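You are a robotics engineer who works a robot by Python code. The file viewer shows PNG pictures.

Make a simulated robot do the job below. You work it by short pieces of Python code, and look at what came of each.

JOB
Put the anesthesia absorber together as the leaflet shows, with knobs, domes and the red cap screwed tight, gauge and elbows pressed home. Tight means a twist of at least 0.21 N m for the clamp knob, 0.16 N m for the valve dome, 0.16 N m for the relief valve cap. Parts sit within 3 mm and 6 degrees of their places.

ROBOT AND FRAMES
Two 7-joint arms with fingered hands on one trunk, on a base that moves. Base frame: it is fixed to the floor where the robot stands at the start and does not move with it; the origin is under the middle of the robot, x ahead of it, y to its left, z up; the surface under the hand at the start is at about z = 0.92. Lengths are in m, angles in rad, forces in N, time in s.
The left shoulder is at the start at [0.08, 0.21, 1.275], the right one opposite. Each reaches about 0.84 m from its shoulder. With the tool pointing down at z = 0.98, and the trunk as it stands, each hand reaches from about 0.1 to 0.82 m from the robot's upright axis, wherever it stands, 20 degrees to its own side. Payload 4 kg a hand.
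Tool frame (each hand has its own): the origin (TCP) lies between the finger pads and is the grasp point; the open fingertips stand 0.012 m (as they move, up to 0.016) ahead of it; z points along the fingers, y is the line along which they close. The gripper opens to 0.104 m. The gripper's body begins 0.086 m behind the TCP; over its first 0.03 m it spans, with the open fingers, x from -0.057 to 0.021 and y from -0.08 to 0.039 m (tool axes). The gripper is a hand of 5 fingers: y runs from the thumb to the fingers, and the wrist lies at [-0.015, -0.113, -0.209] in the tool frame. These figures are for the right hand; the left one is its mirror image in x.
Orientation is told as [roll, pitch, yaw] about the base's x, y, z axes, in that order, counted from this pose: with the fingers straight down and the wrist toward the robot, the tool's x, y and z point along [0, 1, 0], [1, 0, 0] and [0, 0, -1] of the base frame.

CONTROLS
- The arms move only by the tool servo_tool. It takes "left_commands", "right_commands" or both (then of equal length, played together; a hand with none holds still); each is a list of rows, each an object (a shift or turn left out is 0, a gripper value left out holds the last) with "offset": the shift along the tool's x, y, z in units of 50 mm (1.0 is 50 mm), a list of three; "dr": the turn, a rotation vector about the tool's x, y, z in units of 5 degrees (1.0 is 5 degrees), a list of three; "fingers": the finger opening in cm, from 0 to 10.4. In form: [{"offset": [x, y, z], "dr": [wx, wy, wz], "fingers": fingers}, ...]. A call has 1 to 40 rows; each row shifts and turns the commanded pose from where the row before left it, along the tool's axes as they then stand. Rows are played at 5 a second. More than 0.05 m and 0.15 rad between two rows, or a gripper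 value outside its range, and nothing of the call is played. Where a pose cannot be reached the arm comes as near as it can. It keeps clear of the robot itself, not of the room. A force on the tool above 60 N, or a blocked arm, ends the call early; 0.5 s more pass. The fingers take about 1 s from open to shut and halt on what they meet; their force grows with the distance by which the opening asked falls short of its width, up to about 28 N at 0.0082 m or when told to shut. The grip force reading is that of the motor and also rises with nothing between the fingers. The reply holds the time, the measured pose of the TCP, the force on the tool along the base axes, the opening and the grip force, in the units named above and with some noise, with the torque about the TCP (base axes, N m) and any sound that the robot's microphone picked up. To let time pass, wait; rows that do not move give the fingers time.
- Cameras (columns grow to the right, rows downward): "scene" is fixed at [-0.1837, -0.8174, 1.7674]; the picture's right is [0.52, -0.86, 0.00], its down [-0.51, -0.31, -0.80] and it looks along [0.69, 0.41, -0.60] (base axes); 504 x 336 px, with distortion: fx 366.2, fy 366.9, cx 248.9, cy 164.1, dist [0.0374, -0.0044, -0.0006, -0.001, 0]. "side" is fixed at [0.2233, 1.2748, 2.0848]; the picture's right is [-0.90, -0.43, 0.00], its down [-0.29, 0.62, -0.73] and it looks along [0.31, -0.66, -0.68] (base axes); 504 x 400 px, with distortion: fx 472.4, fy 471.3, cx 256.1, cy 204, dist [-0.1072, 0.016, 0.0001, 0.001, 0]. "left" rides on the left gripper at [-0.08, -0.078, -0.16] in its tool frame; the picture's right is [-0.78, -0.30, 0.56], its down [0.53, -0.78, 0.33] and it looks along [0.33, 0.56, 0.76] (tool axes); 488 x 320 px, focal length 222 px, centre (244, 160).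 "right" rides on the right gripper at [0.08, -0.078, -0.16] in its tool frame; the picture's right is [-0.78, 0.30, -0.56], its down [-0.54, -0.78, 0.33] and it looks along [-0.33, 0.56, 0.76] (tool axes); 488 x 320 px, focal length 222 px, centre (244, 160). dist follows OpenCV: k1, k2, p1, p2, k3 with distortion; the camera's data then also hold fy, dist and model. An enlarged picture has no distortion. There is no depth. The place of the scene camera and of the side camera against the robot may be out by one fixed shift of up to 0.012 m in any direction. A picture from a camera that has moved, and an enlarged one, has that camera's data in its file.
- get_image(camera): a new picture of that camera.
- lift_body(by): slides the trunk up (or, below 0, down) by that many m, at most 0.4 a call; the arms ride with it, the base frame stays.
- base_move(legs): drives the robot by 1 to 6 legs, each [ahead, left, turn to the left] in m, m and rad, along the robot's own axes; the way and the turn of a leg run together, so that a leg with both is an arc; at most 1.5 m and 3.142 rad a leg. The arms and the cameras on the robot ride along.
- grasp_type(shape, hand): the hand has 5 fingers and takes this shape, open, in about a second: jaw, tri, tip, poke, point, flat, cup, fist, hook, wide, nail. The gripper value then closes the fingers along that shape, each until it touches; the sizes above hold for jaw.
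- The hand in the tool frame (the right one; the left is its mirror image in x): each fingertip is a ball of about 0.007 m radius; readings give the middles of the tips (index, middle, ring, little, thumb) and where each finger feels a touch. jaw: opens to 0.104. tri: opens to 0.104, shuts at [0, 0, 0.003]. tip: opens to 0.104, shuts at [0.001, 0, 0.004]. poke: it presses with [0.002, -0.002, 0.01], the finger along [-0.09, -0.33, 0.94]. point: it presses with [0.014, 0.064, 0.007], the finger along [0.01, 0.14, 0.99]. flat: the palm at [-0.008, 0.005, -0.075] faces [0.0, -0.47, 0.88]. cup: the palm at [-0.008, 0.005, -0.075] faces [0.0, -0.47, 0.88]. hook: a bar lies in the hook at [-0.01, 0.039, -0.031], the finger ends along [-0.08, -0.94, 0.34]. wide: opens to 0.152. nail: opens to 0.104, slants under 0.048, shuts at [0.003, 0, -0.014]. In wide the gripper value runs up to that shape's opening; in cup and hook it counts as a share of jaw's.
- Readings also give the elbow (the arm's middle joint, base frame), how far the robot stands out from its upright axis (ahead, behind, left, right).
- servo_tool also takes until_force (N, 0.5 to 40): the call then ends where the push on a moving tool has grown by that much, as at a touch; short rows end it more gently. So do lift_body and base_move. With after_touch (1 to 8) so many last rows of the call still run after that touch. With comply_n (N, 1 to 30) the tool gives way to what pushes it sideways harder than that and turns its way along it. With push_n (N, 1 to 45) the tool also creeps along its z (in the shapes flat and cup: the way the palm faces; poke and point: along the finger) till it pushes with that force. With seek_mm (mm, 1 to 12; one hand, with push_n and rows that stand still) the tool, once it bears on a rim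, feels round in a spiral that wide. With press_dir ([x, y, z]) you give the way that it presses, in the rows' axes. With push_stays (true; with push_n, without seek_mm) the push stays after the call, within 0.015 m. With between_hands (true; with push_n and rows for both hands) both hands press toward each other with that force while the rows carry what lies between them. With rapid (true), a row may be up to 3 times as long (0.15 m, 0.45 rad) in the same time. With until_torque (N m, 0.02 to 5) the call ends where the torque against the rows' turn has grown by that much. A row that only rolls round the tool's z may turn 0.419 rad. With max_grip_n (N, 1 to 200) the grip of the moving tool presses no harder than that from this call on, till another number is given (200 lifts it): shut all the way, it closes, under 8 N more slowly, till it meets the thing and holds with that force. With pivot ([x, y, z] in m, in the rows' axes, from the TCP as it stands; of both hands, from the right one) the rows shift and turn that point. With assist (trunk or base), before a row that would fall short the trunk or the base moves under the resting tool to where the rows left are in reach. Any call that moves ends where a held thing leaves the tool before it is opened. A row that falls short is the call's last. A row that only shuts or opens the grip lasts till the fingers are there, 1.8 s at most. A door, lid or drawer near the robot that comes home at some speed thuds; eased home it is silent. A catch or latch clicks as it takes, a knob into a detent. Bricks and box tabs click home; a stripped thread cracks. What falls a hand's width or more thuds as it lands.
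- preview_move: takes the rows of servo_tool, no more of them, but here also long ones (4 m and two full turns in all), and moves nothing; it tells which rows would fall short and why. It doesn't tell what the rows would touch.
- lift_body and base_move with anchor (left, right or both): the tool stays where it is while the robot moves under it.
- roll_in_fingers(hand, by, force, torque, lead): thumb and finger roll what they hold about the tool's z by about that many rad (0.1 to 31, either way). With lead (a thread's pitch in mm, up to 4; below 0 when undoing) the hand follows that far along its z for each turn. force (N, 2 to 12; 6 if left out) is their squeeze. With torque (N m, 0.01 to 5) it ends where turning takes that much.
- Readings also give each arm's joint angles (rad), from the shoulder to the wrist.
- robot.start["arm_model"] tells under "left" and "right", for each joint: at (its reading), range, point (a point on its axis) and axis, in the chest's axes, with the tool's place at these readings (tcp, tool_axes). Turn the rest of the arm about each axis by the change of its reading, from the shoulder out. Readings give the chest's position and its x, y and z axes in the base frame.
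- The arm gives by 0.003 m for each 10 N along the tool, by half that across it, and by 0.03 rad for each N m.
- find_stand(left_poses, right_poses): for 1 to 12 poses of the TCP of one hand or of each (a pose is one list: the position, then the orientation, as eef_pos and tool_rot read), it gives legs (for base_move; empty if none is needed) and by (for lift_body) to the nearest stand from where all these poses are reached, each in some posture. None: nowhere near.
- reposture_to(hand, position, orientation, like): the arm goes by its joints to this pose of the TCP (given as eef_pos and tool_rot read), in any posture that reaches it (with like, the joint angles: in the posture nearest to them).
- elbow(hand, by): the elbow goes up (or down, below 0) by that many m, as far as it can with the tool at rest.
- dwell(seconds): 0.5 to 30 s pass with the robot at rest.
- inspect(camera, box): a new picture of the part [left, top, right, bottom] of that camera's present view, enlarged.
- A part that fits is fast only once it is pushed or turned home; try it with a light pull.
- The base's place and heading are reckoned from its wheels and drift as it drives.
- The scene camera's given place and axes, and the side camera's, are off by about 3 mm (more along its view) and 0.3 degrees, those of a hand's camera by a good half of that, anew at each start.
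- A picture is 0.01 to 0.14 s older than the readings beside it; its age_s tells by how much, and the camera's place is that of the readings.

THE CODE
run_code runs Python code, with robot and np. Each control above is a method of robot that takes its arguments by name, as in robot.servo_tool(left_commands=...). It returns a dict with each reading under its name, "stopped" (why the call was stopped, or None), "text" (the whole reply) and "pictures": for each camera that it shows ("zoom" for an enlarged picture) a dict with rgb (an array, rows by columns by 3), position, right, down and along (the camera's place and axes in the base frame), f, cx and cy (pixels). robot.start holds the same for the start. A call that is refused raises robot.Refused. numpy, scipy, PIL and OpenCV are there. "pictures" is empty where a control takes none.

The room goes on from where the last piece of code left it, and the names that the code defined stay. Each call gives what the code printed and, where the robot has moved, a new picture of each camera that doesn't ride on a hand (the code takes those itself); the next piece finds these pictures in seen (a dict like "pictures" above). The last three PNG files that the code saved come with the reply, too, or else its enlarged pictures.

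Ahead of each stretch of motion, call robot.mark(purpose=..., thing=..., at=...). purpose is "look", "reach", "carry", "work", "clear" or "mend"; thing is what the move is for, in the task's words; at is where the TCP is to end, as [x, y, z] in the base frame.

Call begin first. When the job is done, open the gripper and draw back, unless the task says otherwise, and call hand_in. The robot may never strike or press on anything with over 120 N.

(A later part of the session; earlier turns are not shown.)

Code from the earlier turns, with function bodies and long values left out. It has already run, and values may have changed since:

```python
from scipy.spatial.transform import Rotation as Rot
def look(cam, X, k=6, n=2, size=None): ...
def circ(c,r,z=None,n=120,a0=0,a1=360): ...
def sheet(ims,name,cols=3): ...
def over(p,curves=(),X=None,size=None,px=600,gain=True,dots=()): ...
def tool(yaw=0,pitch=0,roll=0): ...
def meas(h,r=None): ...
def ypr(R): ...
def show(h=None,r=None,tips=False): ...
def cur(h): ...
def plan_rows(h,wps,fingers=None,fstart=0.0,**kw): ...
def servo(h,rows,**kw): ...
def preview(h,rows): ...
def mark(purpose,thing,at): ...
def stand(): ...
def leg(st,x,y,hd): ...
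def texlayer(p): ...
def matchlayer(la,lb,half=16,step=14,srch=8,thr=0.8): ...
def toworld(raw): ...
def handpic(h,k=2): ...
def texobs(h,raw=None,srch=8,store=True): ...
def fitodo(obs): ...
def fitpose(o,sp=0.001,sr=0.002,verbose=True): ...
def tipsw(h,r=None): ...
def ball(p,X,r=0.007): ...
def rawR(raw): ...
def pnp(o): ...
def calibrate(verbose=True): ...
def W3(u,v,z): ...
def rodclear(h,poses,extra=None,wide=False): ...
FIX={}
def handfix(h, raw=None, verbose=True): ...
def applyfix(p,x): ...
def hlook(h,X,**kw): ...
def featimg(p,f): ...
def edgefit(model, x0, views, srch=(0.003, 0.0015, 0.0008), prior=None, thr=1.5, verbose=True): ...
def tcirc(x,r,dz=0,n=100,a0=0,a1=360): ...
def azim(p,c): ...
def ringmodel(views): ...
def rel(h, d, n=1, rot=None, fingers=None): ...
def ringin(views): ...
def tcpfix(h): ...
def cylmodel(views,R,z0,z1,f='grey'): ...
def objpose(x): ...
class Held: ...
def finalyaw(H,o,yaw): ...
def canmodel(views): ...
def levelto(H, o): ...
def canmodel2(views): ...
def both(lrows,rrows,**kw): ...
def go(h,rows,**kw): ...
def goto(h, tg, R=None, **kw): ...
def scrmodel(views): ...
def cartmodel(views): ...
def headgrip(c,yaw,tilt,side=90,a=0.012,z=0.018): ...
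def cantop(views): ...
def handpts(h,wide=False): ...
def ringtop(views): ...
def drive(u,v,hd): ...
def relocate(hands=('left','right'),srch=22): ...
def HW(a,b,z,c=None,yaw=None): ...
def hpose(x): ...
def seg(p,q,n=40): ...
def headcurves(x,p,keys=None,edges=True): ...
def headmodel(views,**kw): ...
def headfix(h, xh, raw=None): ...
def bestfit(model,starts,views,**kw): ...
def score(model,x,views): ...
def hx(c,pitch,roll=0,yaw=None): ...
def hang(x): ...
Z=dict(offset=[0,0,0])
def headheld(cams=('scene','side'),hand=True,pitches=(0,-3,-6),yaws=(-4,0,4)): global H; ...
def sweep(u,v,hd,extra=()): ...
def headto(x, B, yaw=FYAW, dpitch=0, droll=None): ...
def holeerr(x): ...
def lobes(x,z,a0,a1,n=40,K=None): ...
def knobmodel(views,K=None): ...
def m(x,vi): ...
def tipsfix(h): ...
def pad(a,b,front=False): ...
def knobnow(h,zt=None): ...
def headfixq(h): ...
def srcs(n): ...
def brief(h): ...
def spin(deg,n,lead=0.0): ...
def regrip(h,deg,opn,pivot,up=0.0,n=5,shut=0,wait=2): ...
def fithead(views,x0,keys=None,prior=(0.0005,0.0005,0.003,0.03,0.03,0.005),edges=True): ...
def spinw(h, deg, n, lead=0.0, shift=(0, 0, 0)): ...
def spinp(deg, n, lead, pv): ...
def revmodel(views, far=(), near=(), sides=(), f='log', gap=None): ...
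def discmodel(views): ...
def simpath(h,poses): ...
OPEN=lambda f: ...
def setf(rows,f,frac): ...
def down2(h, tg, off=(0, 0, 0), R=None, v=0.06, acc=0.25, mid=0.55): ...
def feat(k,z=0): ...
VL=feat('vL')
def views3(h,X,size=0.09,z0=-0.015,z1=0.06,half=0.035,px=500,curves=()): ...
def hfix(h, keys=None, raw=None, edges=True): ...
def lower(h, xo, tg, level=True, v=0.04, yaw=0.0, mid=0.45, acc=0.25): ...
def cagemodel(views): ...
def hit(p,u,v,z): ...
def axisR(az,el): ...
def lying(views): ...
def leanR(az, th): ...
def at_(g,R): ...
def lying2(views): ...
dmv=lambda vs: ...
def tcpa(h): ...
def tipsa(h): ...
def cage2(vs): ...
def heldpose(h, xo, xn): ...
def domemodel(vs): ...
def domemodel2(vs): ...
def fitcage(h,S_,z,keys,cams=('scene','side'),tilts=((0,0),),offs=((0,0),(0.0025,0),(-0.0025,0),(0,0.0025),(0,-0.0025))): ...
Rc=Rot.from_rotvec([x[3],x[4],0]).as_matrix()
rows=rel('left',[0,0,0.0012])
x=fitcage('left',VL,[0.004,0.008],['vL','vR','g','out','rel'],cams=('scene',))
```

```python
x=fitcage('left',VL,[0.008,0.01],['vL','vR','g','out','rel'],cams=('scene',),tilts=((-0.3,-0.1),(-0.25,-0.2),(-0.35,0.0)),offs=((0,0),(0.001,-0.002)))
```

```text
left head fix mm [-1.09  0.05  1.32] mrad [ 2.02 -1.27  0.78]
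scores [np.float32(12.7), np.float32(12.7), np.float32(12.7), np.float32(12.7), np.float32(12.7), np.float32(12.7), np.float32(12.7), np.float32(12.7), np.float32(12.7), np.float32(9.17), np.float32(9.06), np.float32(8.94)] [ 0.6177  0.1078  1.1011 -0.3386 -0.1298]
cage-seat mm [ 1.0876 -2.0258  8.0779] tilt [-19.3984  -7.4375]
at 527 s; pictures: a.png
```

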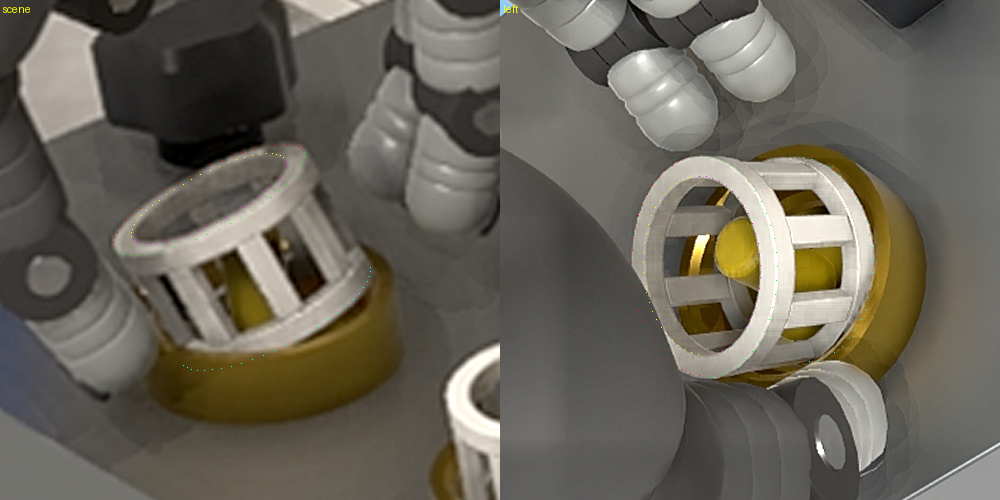

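```python
Rc=Rot.from_rotvec([x[3],x[4],0]).as_matrix();RT=Rc@tool(-15)
tg=x[:3]+Rc@[0,0,0.022]-RT@[0,-0.0005,0]
p0,R_=meas('left');pt,Rt=tcpa('left');off=p0-pt
Rcmd=RT@Rt.T@R_
print(np.round((tipsa('left')[[0,1,4]]-x[:3])@Rc*1000,1))
rows=plan_rows('left',[(tg+off,Rcmd)],v=0.04,w=0.35,acc=0.2,fingers=4.8)[0];print(len(rows))
mark('mend','white cage',tg)
r=go('left',rows+[Z],until_force=3)
show('left',tips=True)
x=fitcage('left',VL,[x[2]-VL[2]],['vL','vR','g','out','rel'],cams=('scene',),tilts=(tuple(x[3:]),),offs=(tuple((x[:3]-VL)[:2]),))
Rc=Rot.from_rotvec([x[3],x[4],0]).as_matrix()
print('tips in cage frame',np.round((tipsa('left')[[0,1,4]]-x[:3])@Rc*1000,1),(tcpa('left')[0]-tg)*1000)
vs=[look('scene',VL+[0,0,0.02],size=0.11,n=2),hlook('left',VL+[0,0,0.02],size=0.11)]
sheet([over(p,[ball(p,t) for t in tipsa('left')[[0,1,4]]],X=VL+[0,0,0.025],size=0.1,px=500) for p in vs],'b.png')
```

```text
[[ 25.6 -20.1   5.4]
 [ 31.3  -2.5  11.1]
 [-27.4   4.3  14.3]]
6
left p [0.6147 0.1135 1.1223] ypr [-13.14 -11.97 -17.42] F [-0.7, -0.1, -0.2] T [-0.02, 0.02, 0.0] w 0.0472 g 0.1 elb [0.624 0.487 1.316] q [ 0.36  1.73 -1.57  2.18  0.79 -1.43  1.95]
   tips [[-9.1, 31.5, 3.9], [8.5, 31.1, 3.8], [25.0, -7.2, -55.6], [36.9, -7.8, -60.6], [0.0, -32.3, 3.5]]
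t 529.0 chest z 1.2718 ["left joints allow a turn about the tool's z of: [0.698, -1.396]"]
left head fix mm [-1.54 -0.46  0.46] mrad [-0.2  -1.84  1.48]
scores [np.float32(13.8)] [ 0.6175  0.1078  1.101  -0.3408 -0.1274]
cage-seat mm [ 0.9623 -2.0217  7.9715] tilt [-19.5245  -7.3007]
tips in cage frame [[ 27.6 -18.4  19.1]
 [ 31.8  -1.3  19.1]
 [-31.7   6.8  19.2]] [-1.1525 -0.967   1.0088]
at 529 s; pictures: scene, side, a.png, b.png
```

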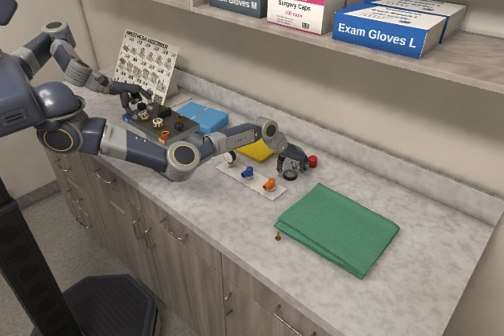

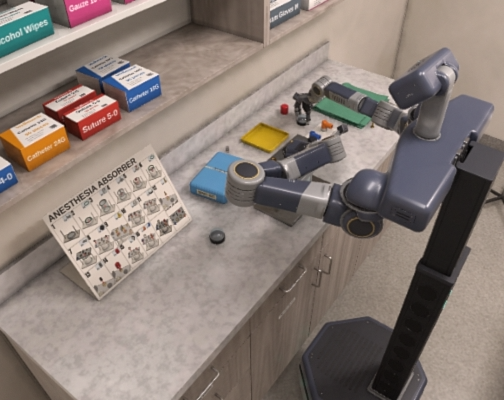

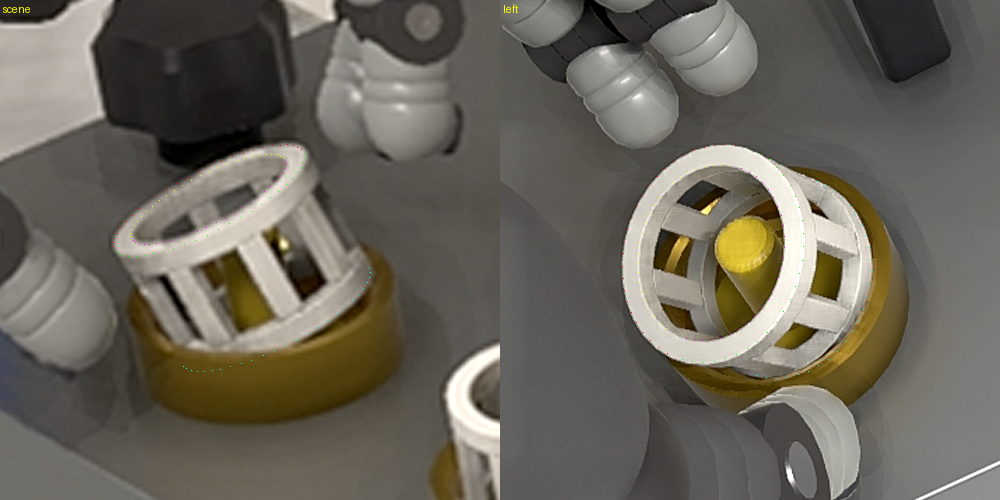

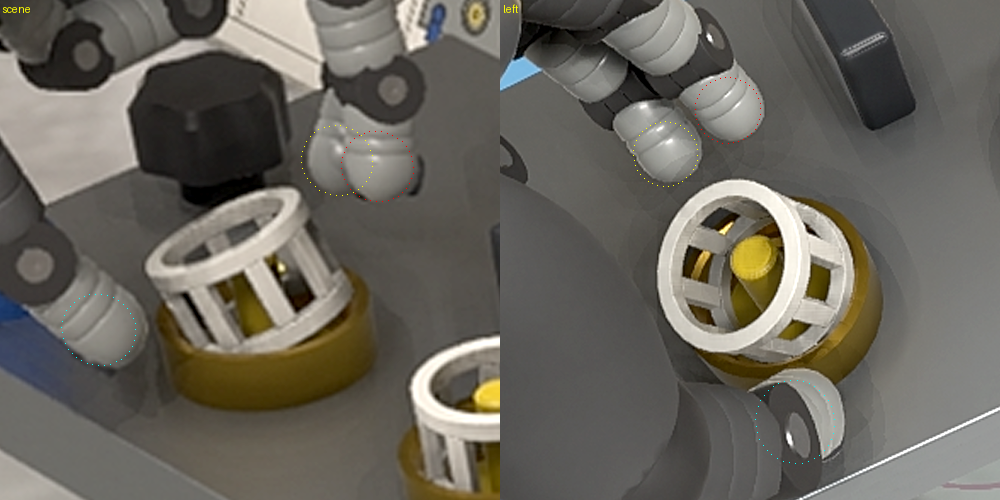

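```python
d=Rc@[0.0008,0.0012,-0.0011]
r=servo('left',rel('left',d)+[OPEN(2.35),Z,Z],max_grip_n=6)
show('left',tips=True)
x=fitcage('left',VL,[x[2]-VL[2]],['vL','vR','g','out','rel'],cams=('scene',),tilts=(tuple(x[3:]),tuple(x[3:]*0.7)),offs=(tuple((x[:3]-VL)[:2]),))
Rc=Rot.from_rotvec([x[3],x[4],0]).as_matrix()
print('tips in cage frame',np.round((tipsa('left')[[0,1,4]]-x[:3])@Rc*1000,1))
```

```text
left p [0.6171 0.1127 1.1195] ypr [-13.14 -11.97 -17.3 ] F [1.2, -0.7, 1.3] T [0.0, -0.02, 0.01] w 0.0261 g 4.0 elb [0.621 0.489 1.318] q [ 0.37  1.72 -1.57  2.18  0.78 -1.42  1.95]
   tips [[-8.1, 19.8, 3.7], [7.6, 20.9, 4.6], [24.4, -7.7, -62.0], [35.8, -6.9, -67.7], [0.3, -21.8, 2.9]]
t 530.8 chest z 1.2718 ['left_mean force: [0.55, -0.32, 0.73]', 'left_touch: [[-0.0061, 0.0156, 0.0034], [0.0065, 0.0149, 0.0041], -, -, [0.0018, -0.0175, 0.0016]]', 'right_mean force: [-0.17, 0.01, 0.52]', "left joints allow a turn about the tool's z of: [0.698, -1.396]"]
left head fix mm [-1.79 -0.11  1.01] mrad [ 1.31 -2.18  0.55]
scores [np.float32(13.34), np.float32(13.33)] [ 0.616   0.1088  1.1008 -0.2689  0.0523]
cage-seat mm [-0.5997 -1.0181  7.7586] tilt [-15.409    2.9956]
tips in cage frame [[ 16.4 -14.1  20.7]
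 [ 22.    0.6  19.7]
 [-20.6   5.5  13.3]]
at 531 s; pictures: scene, side, a.png
```

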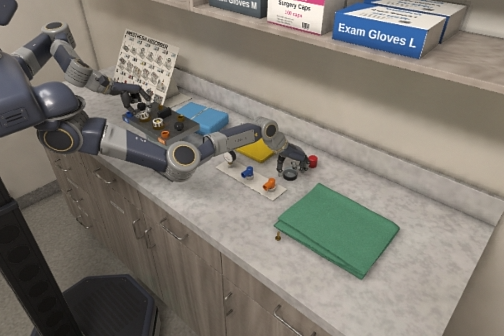

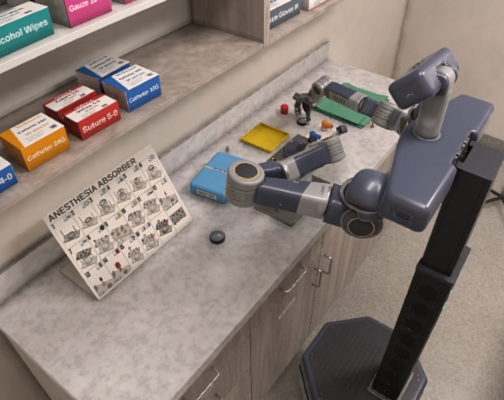

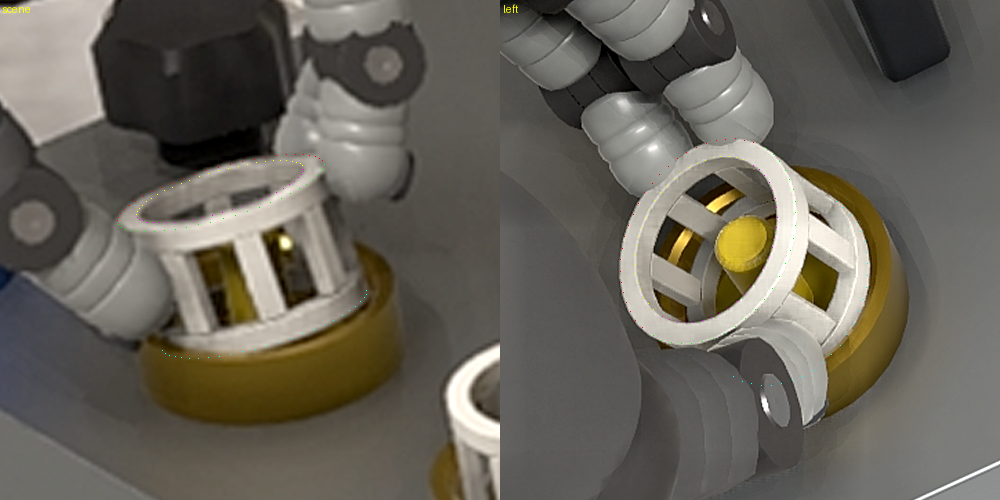

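```python
w=[heldpose('left',x,np.r_[VL+[-0.0003,0,0.0115],x[3:]*0.7]),heldpose('left',x,np.r_[VL+[0,0,0.0138],0,0])]
rows=plan_rows('left',w,v=0.025,w=0.3,acc=0.1)[0];print(len(rows))
r=go('left',rows+[Z],until_force=4)
show('left',tips=True)
KL=['vL','vR','g','out','rel']
x=fitcage('left',VL,[0.0135],KL,cams=('scene',),tilts=((0,0),(0,0.08)))
Rc=Rot.from_rotvec([x[3],x[4],0]).as_matrix()
print('tips in cage frame',np.round((tipsa('left')[[0,1,4]]-x[:3])@Rc*1000,1))
```

```text
7
left p [0.6166 0.11   1.1264] ypr [-16.47 -10.83  -1.2 ] F [-0.3, 0.9, 0.7] T [-0.01, 0.01, 0.02] w 0.0263 g 4.9 elb [0.62  0.431 1.352] q [ 0.16  1.84 -1.58  2.03  0.99 -1.6   1.8 ]
   tips [[-8.1, 19.8, 3.7], [7.6, 20.9, 4.6], [25.0, -6.3, -62.2], [35.8, -6.9, -67.7], [0.3, -21.8, 2.9]]
t 532.8 chest z 1.2736 ['left_touch: [[-0.0068, 0.0156, 0.0019], [0.0078, 0.0154, 0.0028], -, -, [0.0006, -0.0172, 0.0012]]', "left joints allow a turn about the tool's z of: [4.189, -1.396]"]
left head fix mm [-1.14  0.01  1.06] mrad [ 0.29 -1.4   1.44]
scores [np.float32(13.62), np.float32(13.62), np.float32(13.62), np.float32(13.62), np.float32(13.62), np.float32(13.62), np.float32(13.62), np.float32(13.61), np.float32(9.44), np.float32(7.93)] [ 0.6157  0.1102  1.1066 -0.0103  0.0213]
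cage-seat mm [-0.9101  0.3786 13.6091] tilt [-0.5875  1.2177]
tips in cage frame [[ 17.2 -12.9  21.6]
 [ 22.9   1.8  20.9]
 [-19.6   6.8  13.8]]
at 533 s; pictures: scene, side, a.png
```

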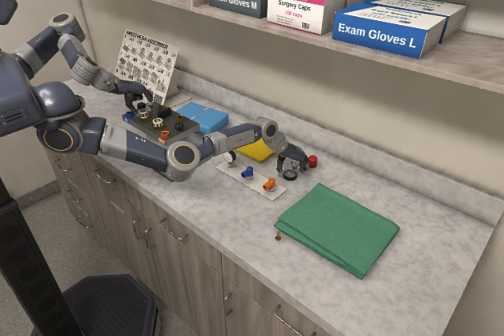

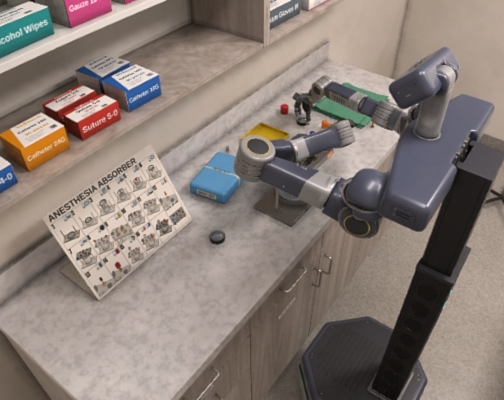

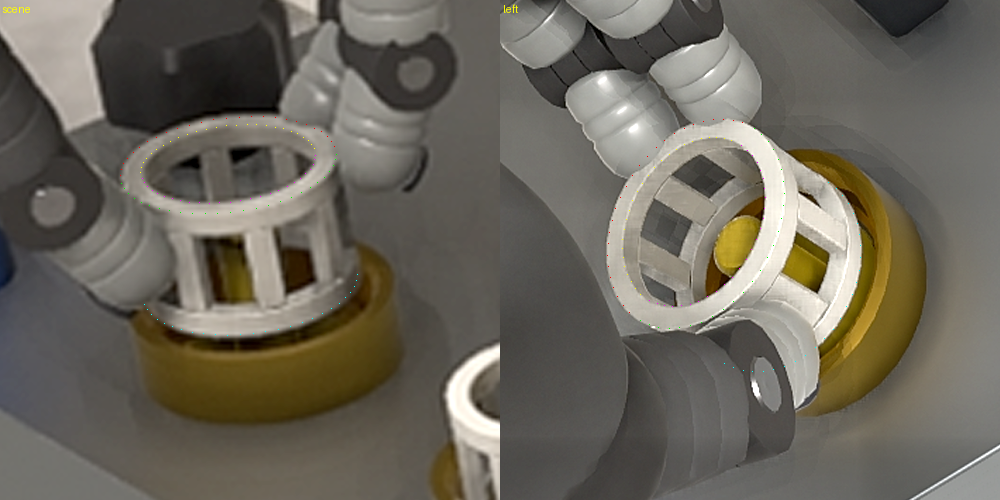

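```python
mark('carry','white cage',VL+[0,0,0.025])
r=servo('left',rel('left',[0.0001,-0.0003,-0.0105],6),until_force=2.5)
show('left',tips=True)
x=fitcage('left',VL,[0.0045,0.007,0.011],KL,cams=('scene',))
```

```text
STOPPED: stopped in row 6 (left hand): the force on the tool changed by as much as was asked; the commanded pose now lies on the row's line, as far along as the tool got
left p [0.6164 0.1096 1.1179] ypr [-16.47 -10.83  -1.2 ] F [0.8, 0.0, 0.0] T [0.02, -0.01, -0.01] w 0.0231 g 4.4 elb [0.625 0.427 1.347] q [ 0.16  1.82 -1.6   2.04  0.96 -1.6   1.81]
   tips [[-8.6, 16.1, 2.9], [8.0, 18.2, 3.0], [25.0, -6.3, -62.2], [37.0, -6.3, -68.6], [-0.3, -16.7, 2.0]]
t 534.7 chest z 1.2736 ['left_touch: [-, [0.0085, 0.0146, 0.0026], -, -, [0.0013, -0.0168, 0.0012]]', "left joints allow a turn about the tool's z of: [4.363, -1.396]", "stopped in row 6 (left hand): the force on the tool changed by as much as was asked; the commanded pose now lies on the row's line, as far along as the tool got"]
left head fix mm [-0.24  0.68  0.02] mrad [0.95 1.3  1.21]
scores [np.float32(11.79), np.float32(11.78), np.float32(11.77), np.float32(9.2), np.float32(9.09), np.float32(9.07), np.float32(8.86), np.float32(8.75), np.float32(8.37), np.float32(8.2), np.float32(8.17), np.float32(7.91), np.float32(7.65), np.float32(6.94), np.float32(6.48)] [ 0.6162  0.1086  1.1019 -0.1751  0.0399]
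cage-seat mm [-0.3442 -1.1988  8.8471] tilt [-10.0303   2.2847]
at 535 s; pictures: scene, side, a.png
```

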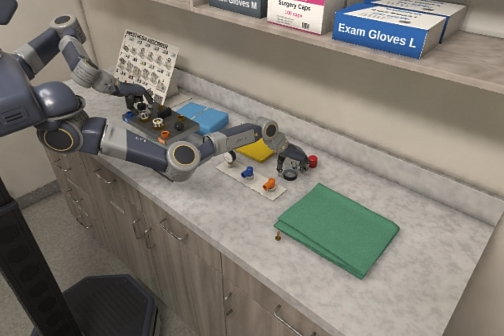

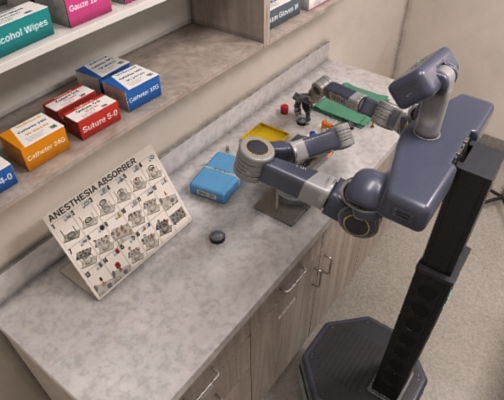

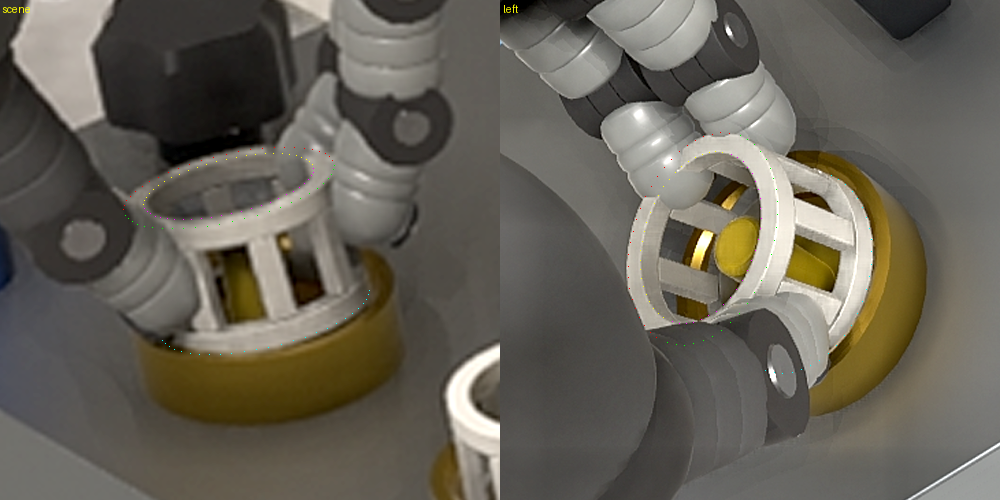

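```python
Rc=Rot.from_rotvec([x[3],x[4],0]).as_matrix()
print('tips in cage frame',np.round((tipsa('left')[[0,1,4]]-x[:3])@Rc*1000,1))
print('tips vs seat',np.round((tipsa('left')[[0,1,4]]-VL)*1000,1))
ph=hfix('left',KL)
p=applyfix(look('left',VL+[0,0,0.015],size=0.06,n=3),FIX['left'])
ps=look('scene',VL+[0,0,0.015],size=0.06,n=4)
cur_=[circ(VL,r_,z=VL[2]+z_) for r_,z_ in((0.0209,0.012),(0.0185,0.012),(0.0175,0.0105))]
sheet([over(q,cur_+[circ([0,0,0],0.0167)@Rc.T+x[:3]],X=VL+[0,0,0.015],size=0.06,px=800) for q in(ps,p)],'a.png')
```

```text
tips in cage frame [[ 13.  -12.9  14.8]
 [ 19.7   2.2  17.7]
 [-15.5   5.   11.4]]
tips vs seat [[ 13.3 -11.3  25.2]
 [ 20.    4.   25.1]
 [-15.4   5.8  19.8]]
left head fix mm [-0.29  0.67  0.01] mrad [1.11 1.06 1.04]
at 535 s; pictures: a.png
```

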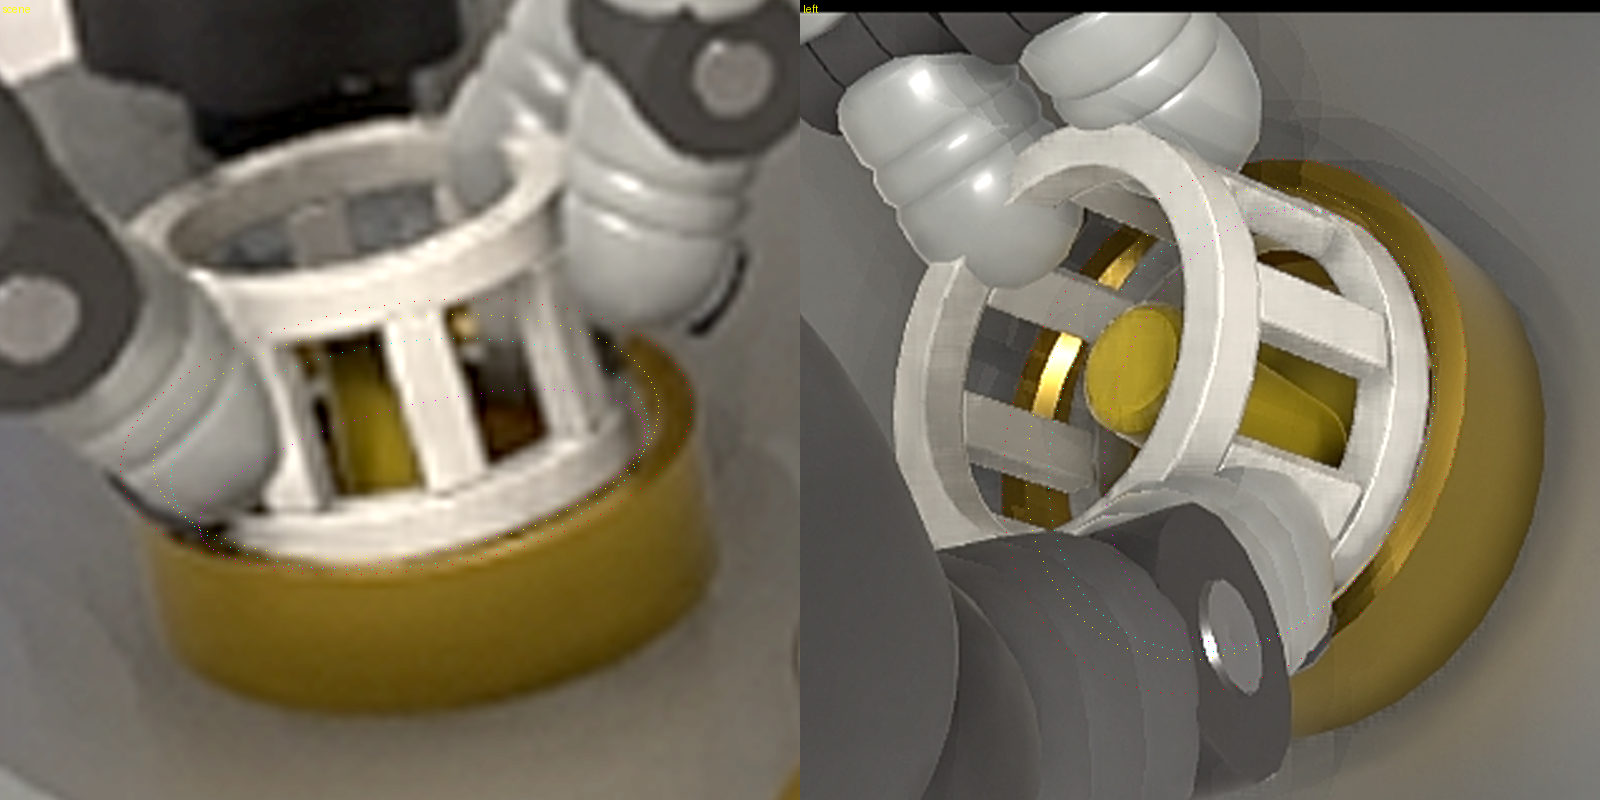

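```python
mark('mend','white cage',VL+[0,0,0.025])
w=[heldpose('left',x,np.r_[VL+[0.0,0.0003,0.0098],x[3:]*0.75]),heldpose('left',x,np.r_[VL+[0.0002,0.0007,0.0086],0,0])]
rows=plan_rows('left',w,v=0.02,w=0.2,acc=0.1)[0];print(len(rows))
rows[0]['fingers']=2.6
r=go('left',rows+[Z],max_grip_n=3)
show('left',tips=True)
x=fitcage('left',VL,[0.007,0.01],KL,cams=('scene',),tilts=((0,0),(-0.1,0.0)))
Rc=Rot.from_rotvec([x[3],x[4],0]).as_matrix()
print('tips in cage frame',np.round((tipsa('left')[[0,1,4]]-x[:3])@Rc*1000,1))
print('tips vs seat',np.round((tipsa('left')[[0,1,4]]-VL)*1000,1))
```

```text
6
left p [0.6168 0.1085 1.1173] ypr [-18.19  -9.97   8.77] F [0.6, -0.1, 1.2] T [0.05, 0.02, 0.0] w 0.0257 g 0.0 elb [0.626 0.392 1.359] q [ 0.04  1.85 -1.64  1.94  1.03 -1.7   1.72]
   tips [[-9.3, 19.6, 3.6], [8.3, 20.1, 4.8], [24.9, -6.8, -57.6], [36.9, -7.4, -62.4], [0.2, -20.8, 2.2]]
t 536.6 chest z 1.2736 ["left joints allow a turn about the tool's z of: [3.665, -1.047]"]
left head fix mm [-1.73  0.73 -0.05] mrad [-0.36 -0.05 -1.52]
scores [np.float32(8.58), np.float32(8.54), np.float32(8.54), np.float32(7.71), np.float32(7.61), np.float32(7.39), np.float32(7.37), np.float32(7.35), np.float32(7.15), np.float32(7.1), np.float32(7.07), np.float32(6.88), np.float32(6.82), np.float32(6.75), np.float32(6.64), np.float32(6.58), np.float32(6.28), np.float32(6.14), np.float32(6.11), np.float32(5.64)] [ 0.6194  0.1063  1.1001 -0.2934  0.0129]
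cage-seat mm [ 2.848  -3.5051  7.0471] tilt [-16.8088   0.7419]
tips in cage frame [[ 12.7 -15.2  12.2]
 [ 18.4   0.2  18.5]
 [-22.6   6.5  13.9]]
tips vs seat [[ 15.8 -14.6  22.9]
 [ 21.5   2.1  24.5]
 [-19.6   6.8  18.7]]
at 573 s; pictures: scene, side, a.png
```

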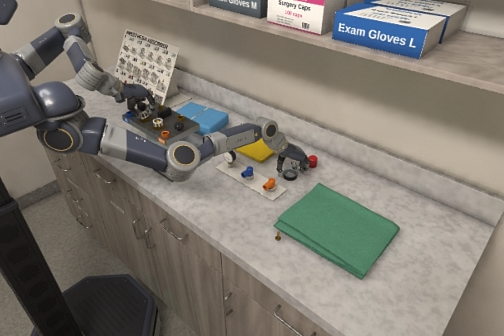

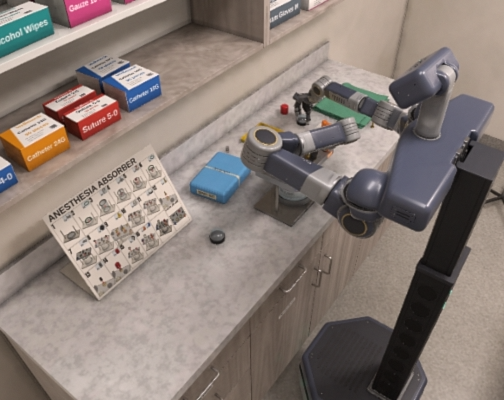

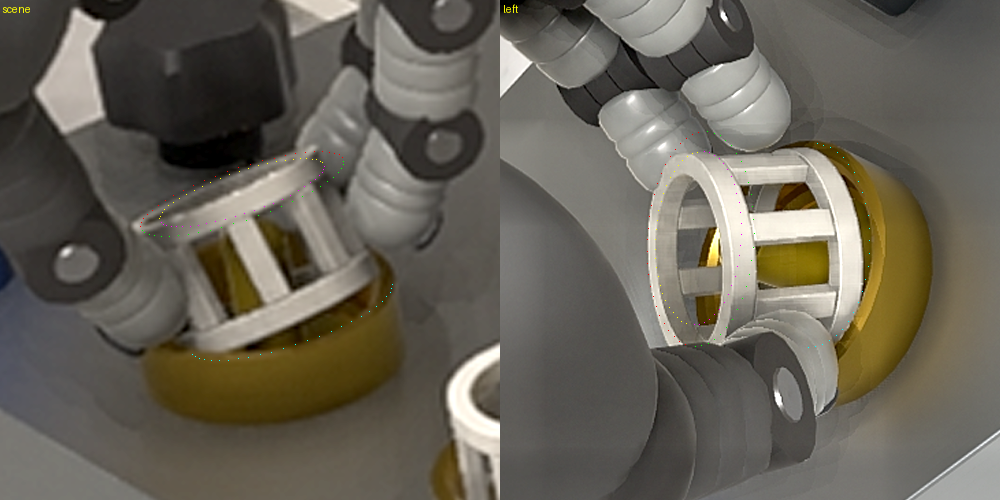

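```python
x=fitcage('left',VL,[0.010,0.0125],KL,cams=('scene',),tilts=((-0.45,0.05),(-0.55,0.1),(-0.5,0.2)),offs=((0,0),(0.0,-0.002)))
Rc=Rot.from_rotvec([x[3],x[4],0]).as_matrix()
print('tips in cage frame',np.round((tipsa('left')[[0,1,4]]-x[:3])@Rc*1000,1))
p=applyfix(look('left',VL+[0,0,0.015],size=0.06,n=3),FIX['left'])
ps=look('scene',VL+[0,0,0.015],size=0.06,n=4)
sheet([over(q,[c for c,f,s in discmodel([q])(VL,0)],X=VL+[0,0,0.015],size=0.06,px=700) for q in(ps,p)],'b.png')
```

```text
left head fix mm [-1.62  0.56 -0.09] mrad [ 0.19  0.12 -1.81]
scores [np.float32(12.34), np.float32(9.38), np.float32(9.17), np.float32(8.8), np.float32(8.39), np.float32(8.28), np.float32(7.46), np.float32(7.13), np.float32(7.07), np.float32(6.56), np.float32(5.67), np.float32(4.46)] [ 0.6165  0.1059  1.1023 -0.4588  0.0511]
cage-seat mm [-0.121  -3.9494  9.2906] tilt [-26.2855   2.9252]
tips in cage frame [[ 15.4 -15.9   8.2]
 [ 20.9  -1.7  17.3]
 [-19.9   5.6  12.2]]
at 586 s; pictures: a.png, b.png
```

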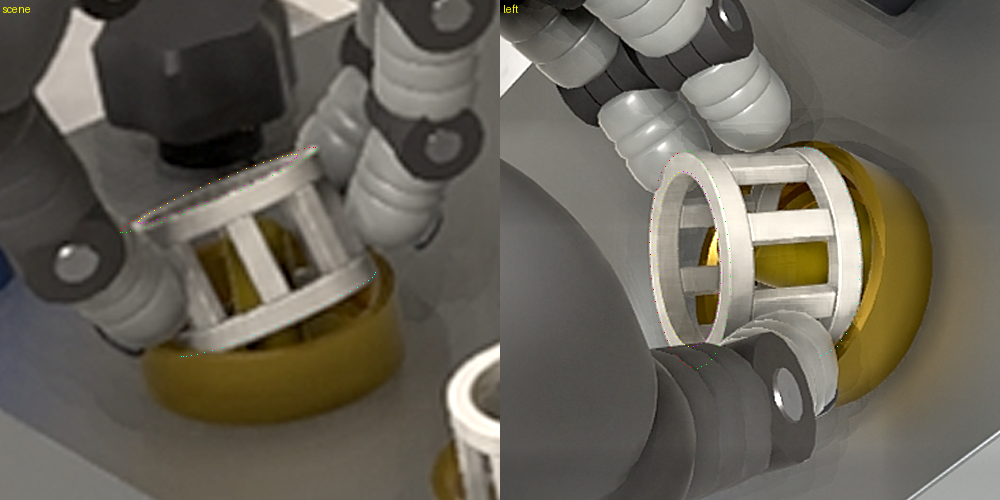

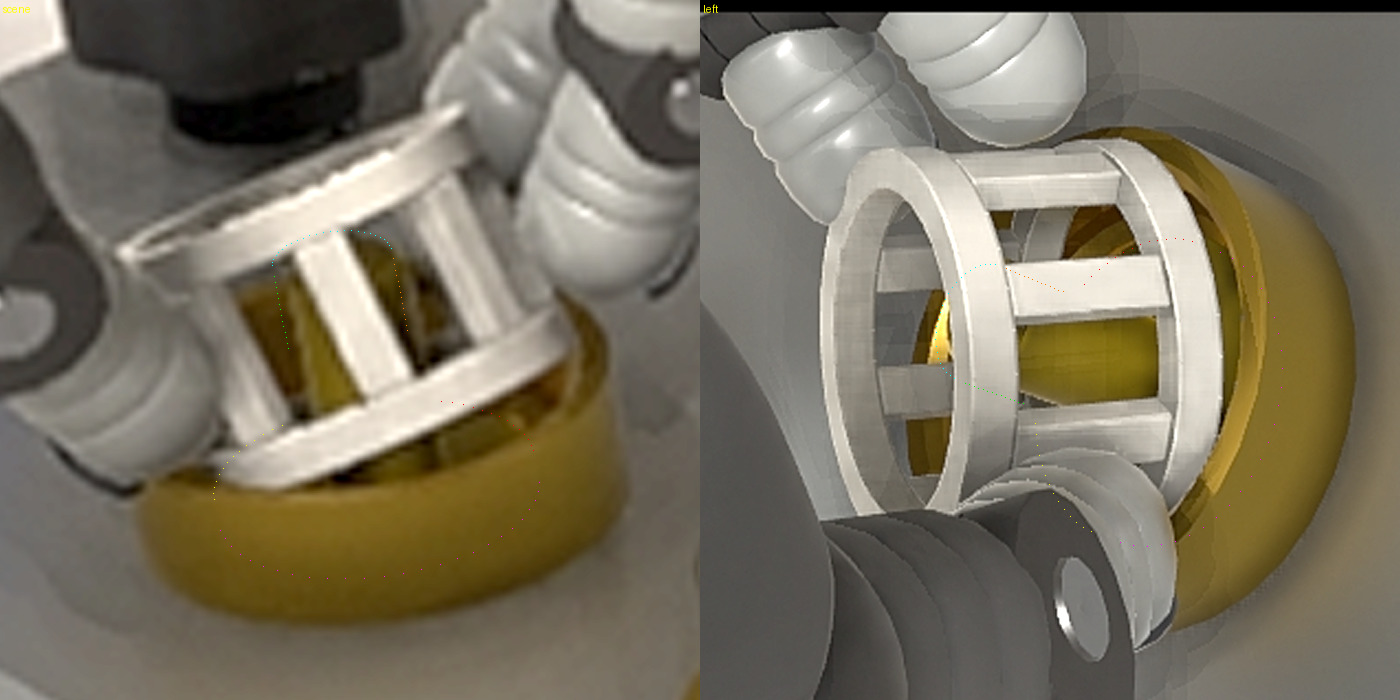

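```python
r=servo('left',[OPEN(4.8)])
x=fitcage('left',VL,[x[2]-VL[2]],KL,cams=('scene',),tilts=(tuple(x[3:]),tuple(x[3:]*0.85),(x[3],x[4]-0.1),(x[3],x[4]+0.1)),offs=(tuple((x[:3]-VL)[:2]),))
Rc=Rot.from_rotvec([x[3],x[4],0]).as_matrix()
show('left',tips=True)
# where the posts are
p=applyfix(look('left',VL+[0,0,0.015],size=0.06,n=2),FIX['left'])
sheet([over(p,[circ([0,0,0.022],0.0167)@Rc.T+x[:3]],X=VL+[0,0,0.02],size=0.06,px=700,dots=[Rc@[0.0167*np.cos(np.radians(a)),0.0167*np.sin(np.radians(a)),0.011]+x[:3] for a in(-15,-37.5,-60,-82.5,-105,-127.5)])],'b.png')
```

```text
left head fix mm [-1.57  0.56 -0.21] mrad [ 0.26  0.06 -1.64]
scores [np.float32(13.63), np.float32(13.59), np.float32(13.57), np.float32(13.56)] [ 0.6164  0.1058  1.1025 -0.4546  0.0419]
cage-seat mm [-0.1898 -3.9846  9.4736] tilt [-26.0449   2.3993]
left p [0.6169 0.1086 1.1173] ypr [-18.36 -10.2    8.71] F [0.1, -0.1, -0.5] T [-0.01, -0.03, 0.02] w 0.047 g 0.1 elb [0.626 0.392 1.359] q [ 0.04  1.85 -1.64  1.94  1.03 -1.7   1.72]
   tips [[-8.2, 31.0, 3.5], [8.3, 31.1, 4.3], [24.0, -6.7, -56.0], [35.6, -7.7, -62.3], [0.1, -32.1, 3.1]]
t 587.0 chest z 1.2736 ['left_mean force: [0.07, 0.23, 0.13]', 'right_mean force: [-0.01, -0.1, -0.06]', "left joints allow a turn about the tool's z of: [3.665, -0.873]"]
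at 587 s; pictures: scene, side, a.png, b.png
```

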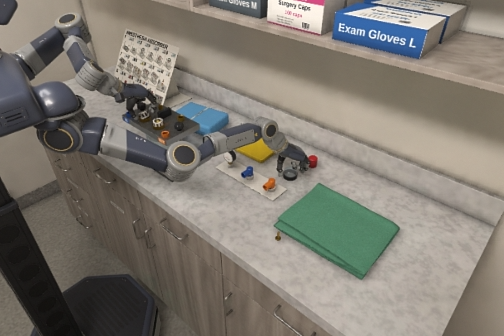

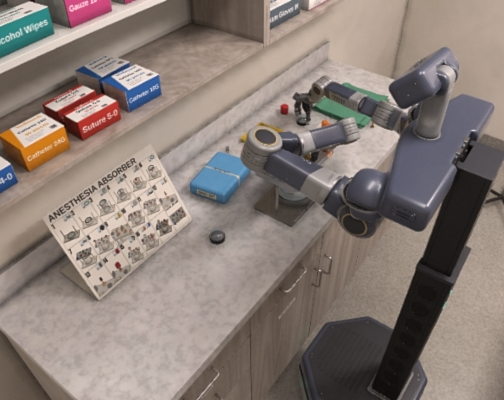

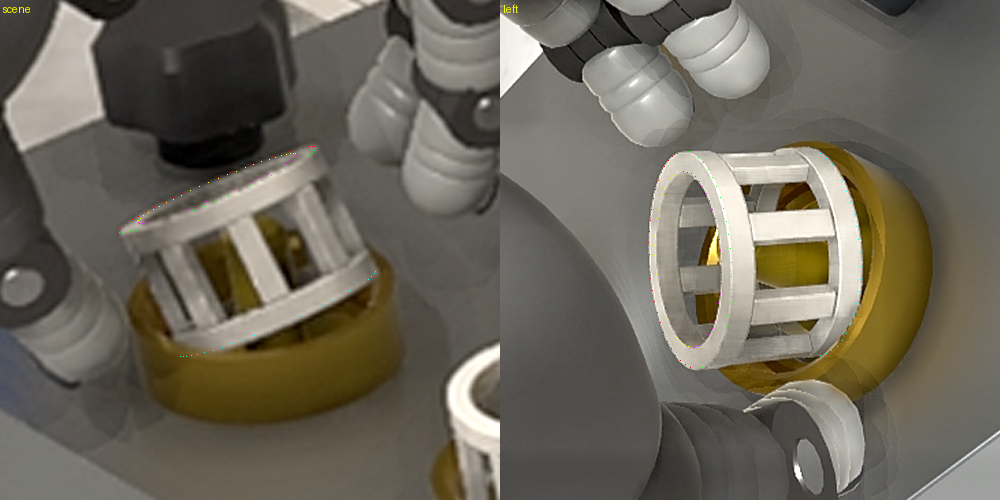

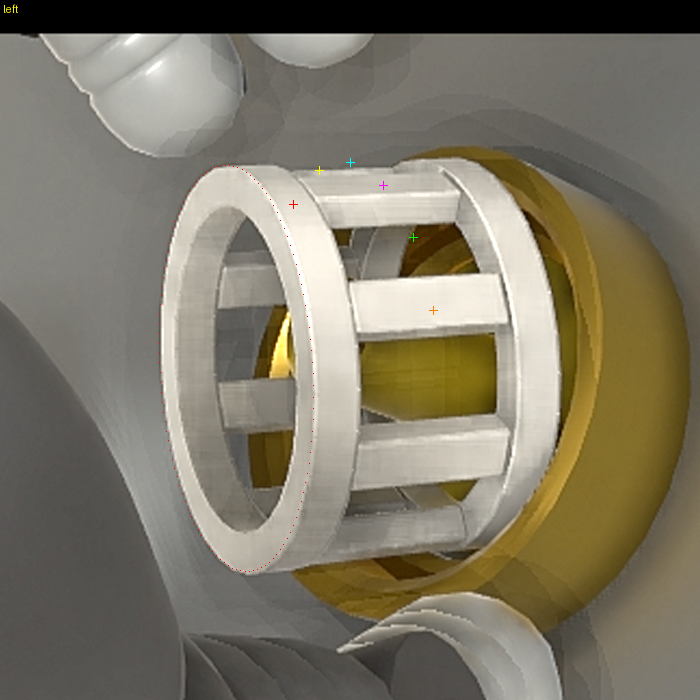

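```python
RT=Rc@tool(-36)
tg=x[:3]+Rc@[0,0,0.0228]-RT@[0,0.0003,0]
p0,R_=meas('left');pt,Rt=tcpa('left');off=p0-pt
Rcmd=RT@Rt.T@R_
rows=plan_rows('left',[(tg+off+Rc@[0,0,0.004],Rcmd),(tg+off,Rcmd)],v=0.04,w=0.45,acc=0.2)[0];print(len(rows))
r=go('left',rows+[Z],until_force=3)
show('left',tips=True)
x=fitcage('left',VL,[x[2]-VL[2]],KL,cams=('scene',),tilts=(tuple(x[3:]),),offs=(tuple((x[:3]-VL)[:2]),))
Rc=Rot.from_rotvec([x[3],x[4],0]).as_matrix()
print('tips in cage frame',np.round((tipsa('left')[[0,1,4]]-x[:3])@Rc*1000,1),(tcpa('left')[0]-tg)@Rc*1000)
vs=[look('scene',VL+[0,0,0.02],size=0.11,n=2),look('side',VL+[0,0,0.02],size=0.11,n=2),hlook('left',VL+[0,0,0.02],size=0.11)]
sheet([over(p,[ball(p,t) for t in tipsa('left')[[0,1,4]]],X=VL+[0,0,0.025],size=0.1,px=500) for p in vs],'b.png')
```

```text
9
left p [0.6161 0.1159 1.125 ] ypr [-33.2  -12.83 -22.57] F [0.2, 0.6, -0.3] T [-0.01, 0.0, 0.02] w 0.047 g 0.1 elb [0.589 0.578 1.276] q [ 0.68  1.57 -1.54  2.17  0.87 -0.93  1.43]
   tips [[-8.2, 31.0, 3.5], [8.3, 31.1, 4.3], [24.0, -6.7, -56.0], [35.6, -7.7, -62.3], [0.1, -32.1, 3.1]]
t 589.2 chest z 1.2763 ["left joints allow a turn about the tool's z of: [0.524, -1.92]"]
left head fix mm [-0.95  0.98  0.92] mrad [ 0.34 -0.99  0.64]
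scores [np.float32(14.33)] [ 0.6164  0.1059  1.1025 -0.4615  0.0356]
cage-seat mm [-0.1654 -3.9707  9.4443] tilt [-26.4415   2.0393]
tips in cage frame [[ 19.4 -24.7  22.1]
 [ 29.1 -11.3  21.5]
 [-27.   18.9  23.2]] [-0.84    0.0534  3.1726]
at 589 s; pictures: scene, side, a.png, b.png
```

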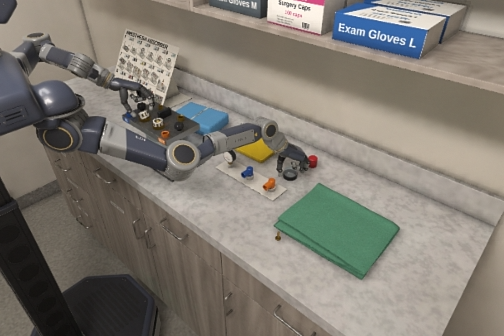

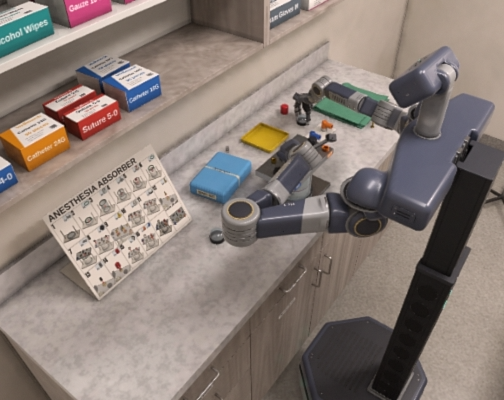

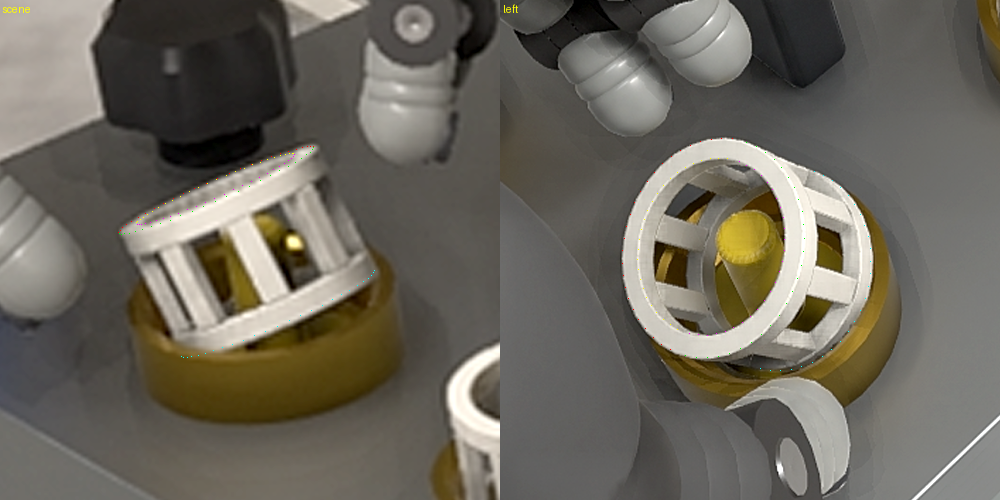

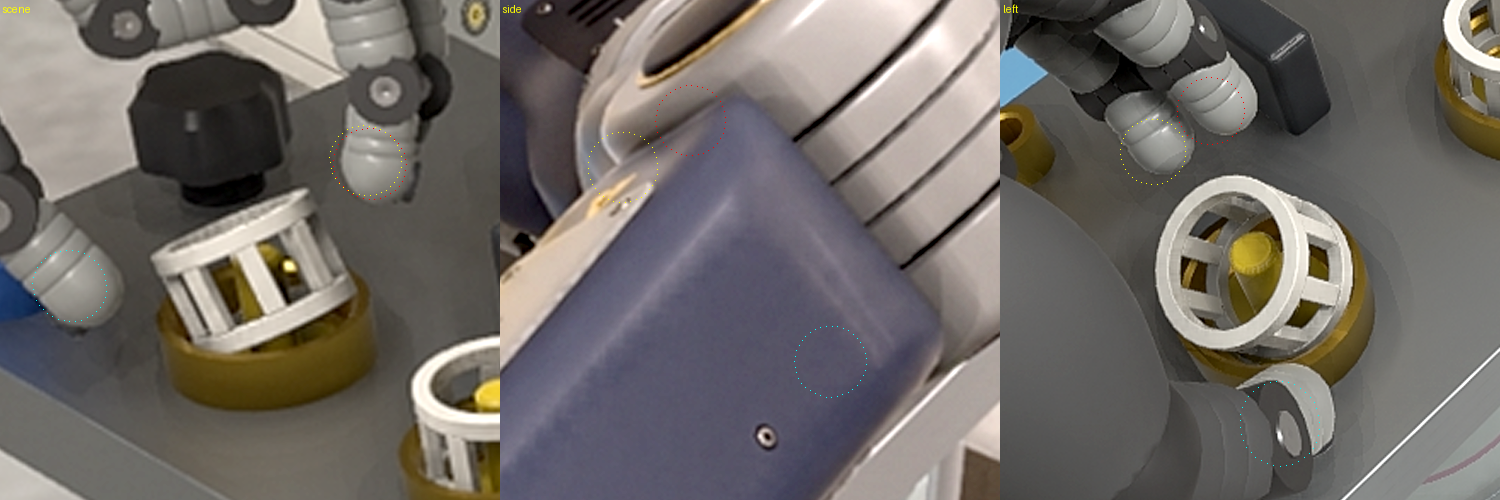

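```python
rows=rel('left',Rc@[0.0002,0,-0.0028],2);rows[0]['fingers']=3.8
r=servo('left',rows+[Z,Z])
show('left',tips=True)
x=fitcage('left',VL,[x[2]-VL[2]],KL,cams=('scene',),tilts=(tuple(x[3:]),),offs=(tuple((x[:3]-VL)[:2]),))
Rc=Rot.from_rotvec([x[3],x[4],0]).as_matrix()
print('tips in cage frame',np.round((tipsa('left')[[0,1,4]]-x[:3])@Rc*1000,1),(tcpa('left')[0]-tg)@Rc*1000)
vs=[look('scene',VL+[0,0,0.02],size=0.11,n=2),hlook('left',VL+[0,0,0.02],size=0.11)]
sheet([over(p,[ball(p,t) for t in tipsa('left')[[0,1,4]]],X=VL+[0,0,0.025],size=0.09,px=500) for p in vs],'a.png')
```

```text
left p [0.6173 0.1125 1.1226] ypr [-33.25 -12.83 -22.52] F [-0.3, -0.3, 0.2] T [0.01, -0.03, 0.01] w 0.0388 g 0.1 elb [0.588 0.573 1.274] q [ 0.67  1.56 -1.54  2.17  0.85 -0.93  1.43]
   tips [[-8.5, 27.2, 3.6], [8.2, 26.8, 3.9], [25.1, -6.5, -55.5], [35.6, -7.7, -62.3], [0.2, -26.6, 2.8]]
t 590.2 chest z 1.2763 ['left_mean force: [0.06, -0.34, -0.12]', 'right_mean force: [0.34, 0.12, -0.19]', "left joints allow a turn about the tool's z of: [0.524, -1.92]"]
left head fix mm [-1.39  0.12  0.55] mrad [-0.05  1.68  0.07]
scores [np.float32(14.43)] [ 0.6164  0.1059  1.1024 -0.4581  0.0367]
cage-seat mm [-0.1538 -3.9346  9.3882] tilt [-26.2483   2.1032]
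tips in cage frame [[ 16.5 -25.3  17.5]
 [ 26.  -11.5  17.3]
 [-22.1  13.2  18.8]] [-0.4018 -2.529  -1.4674]
at 590 s; pictures: scene, side, a.png
```

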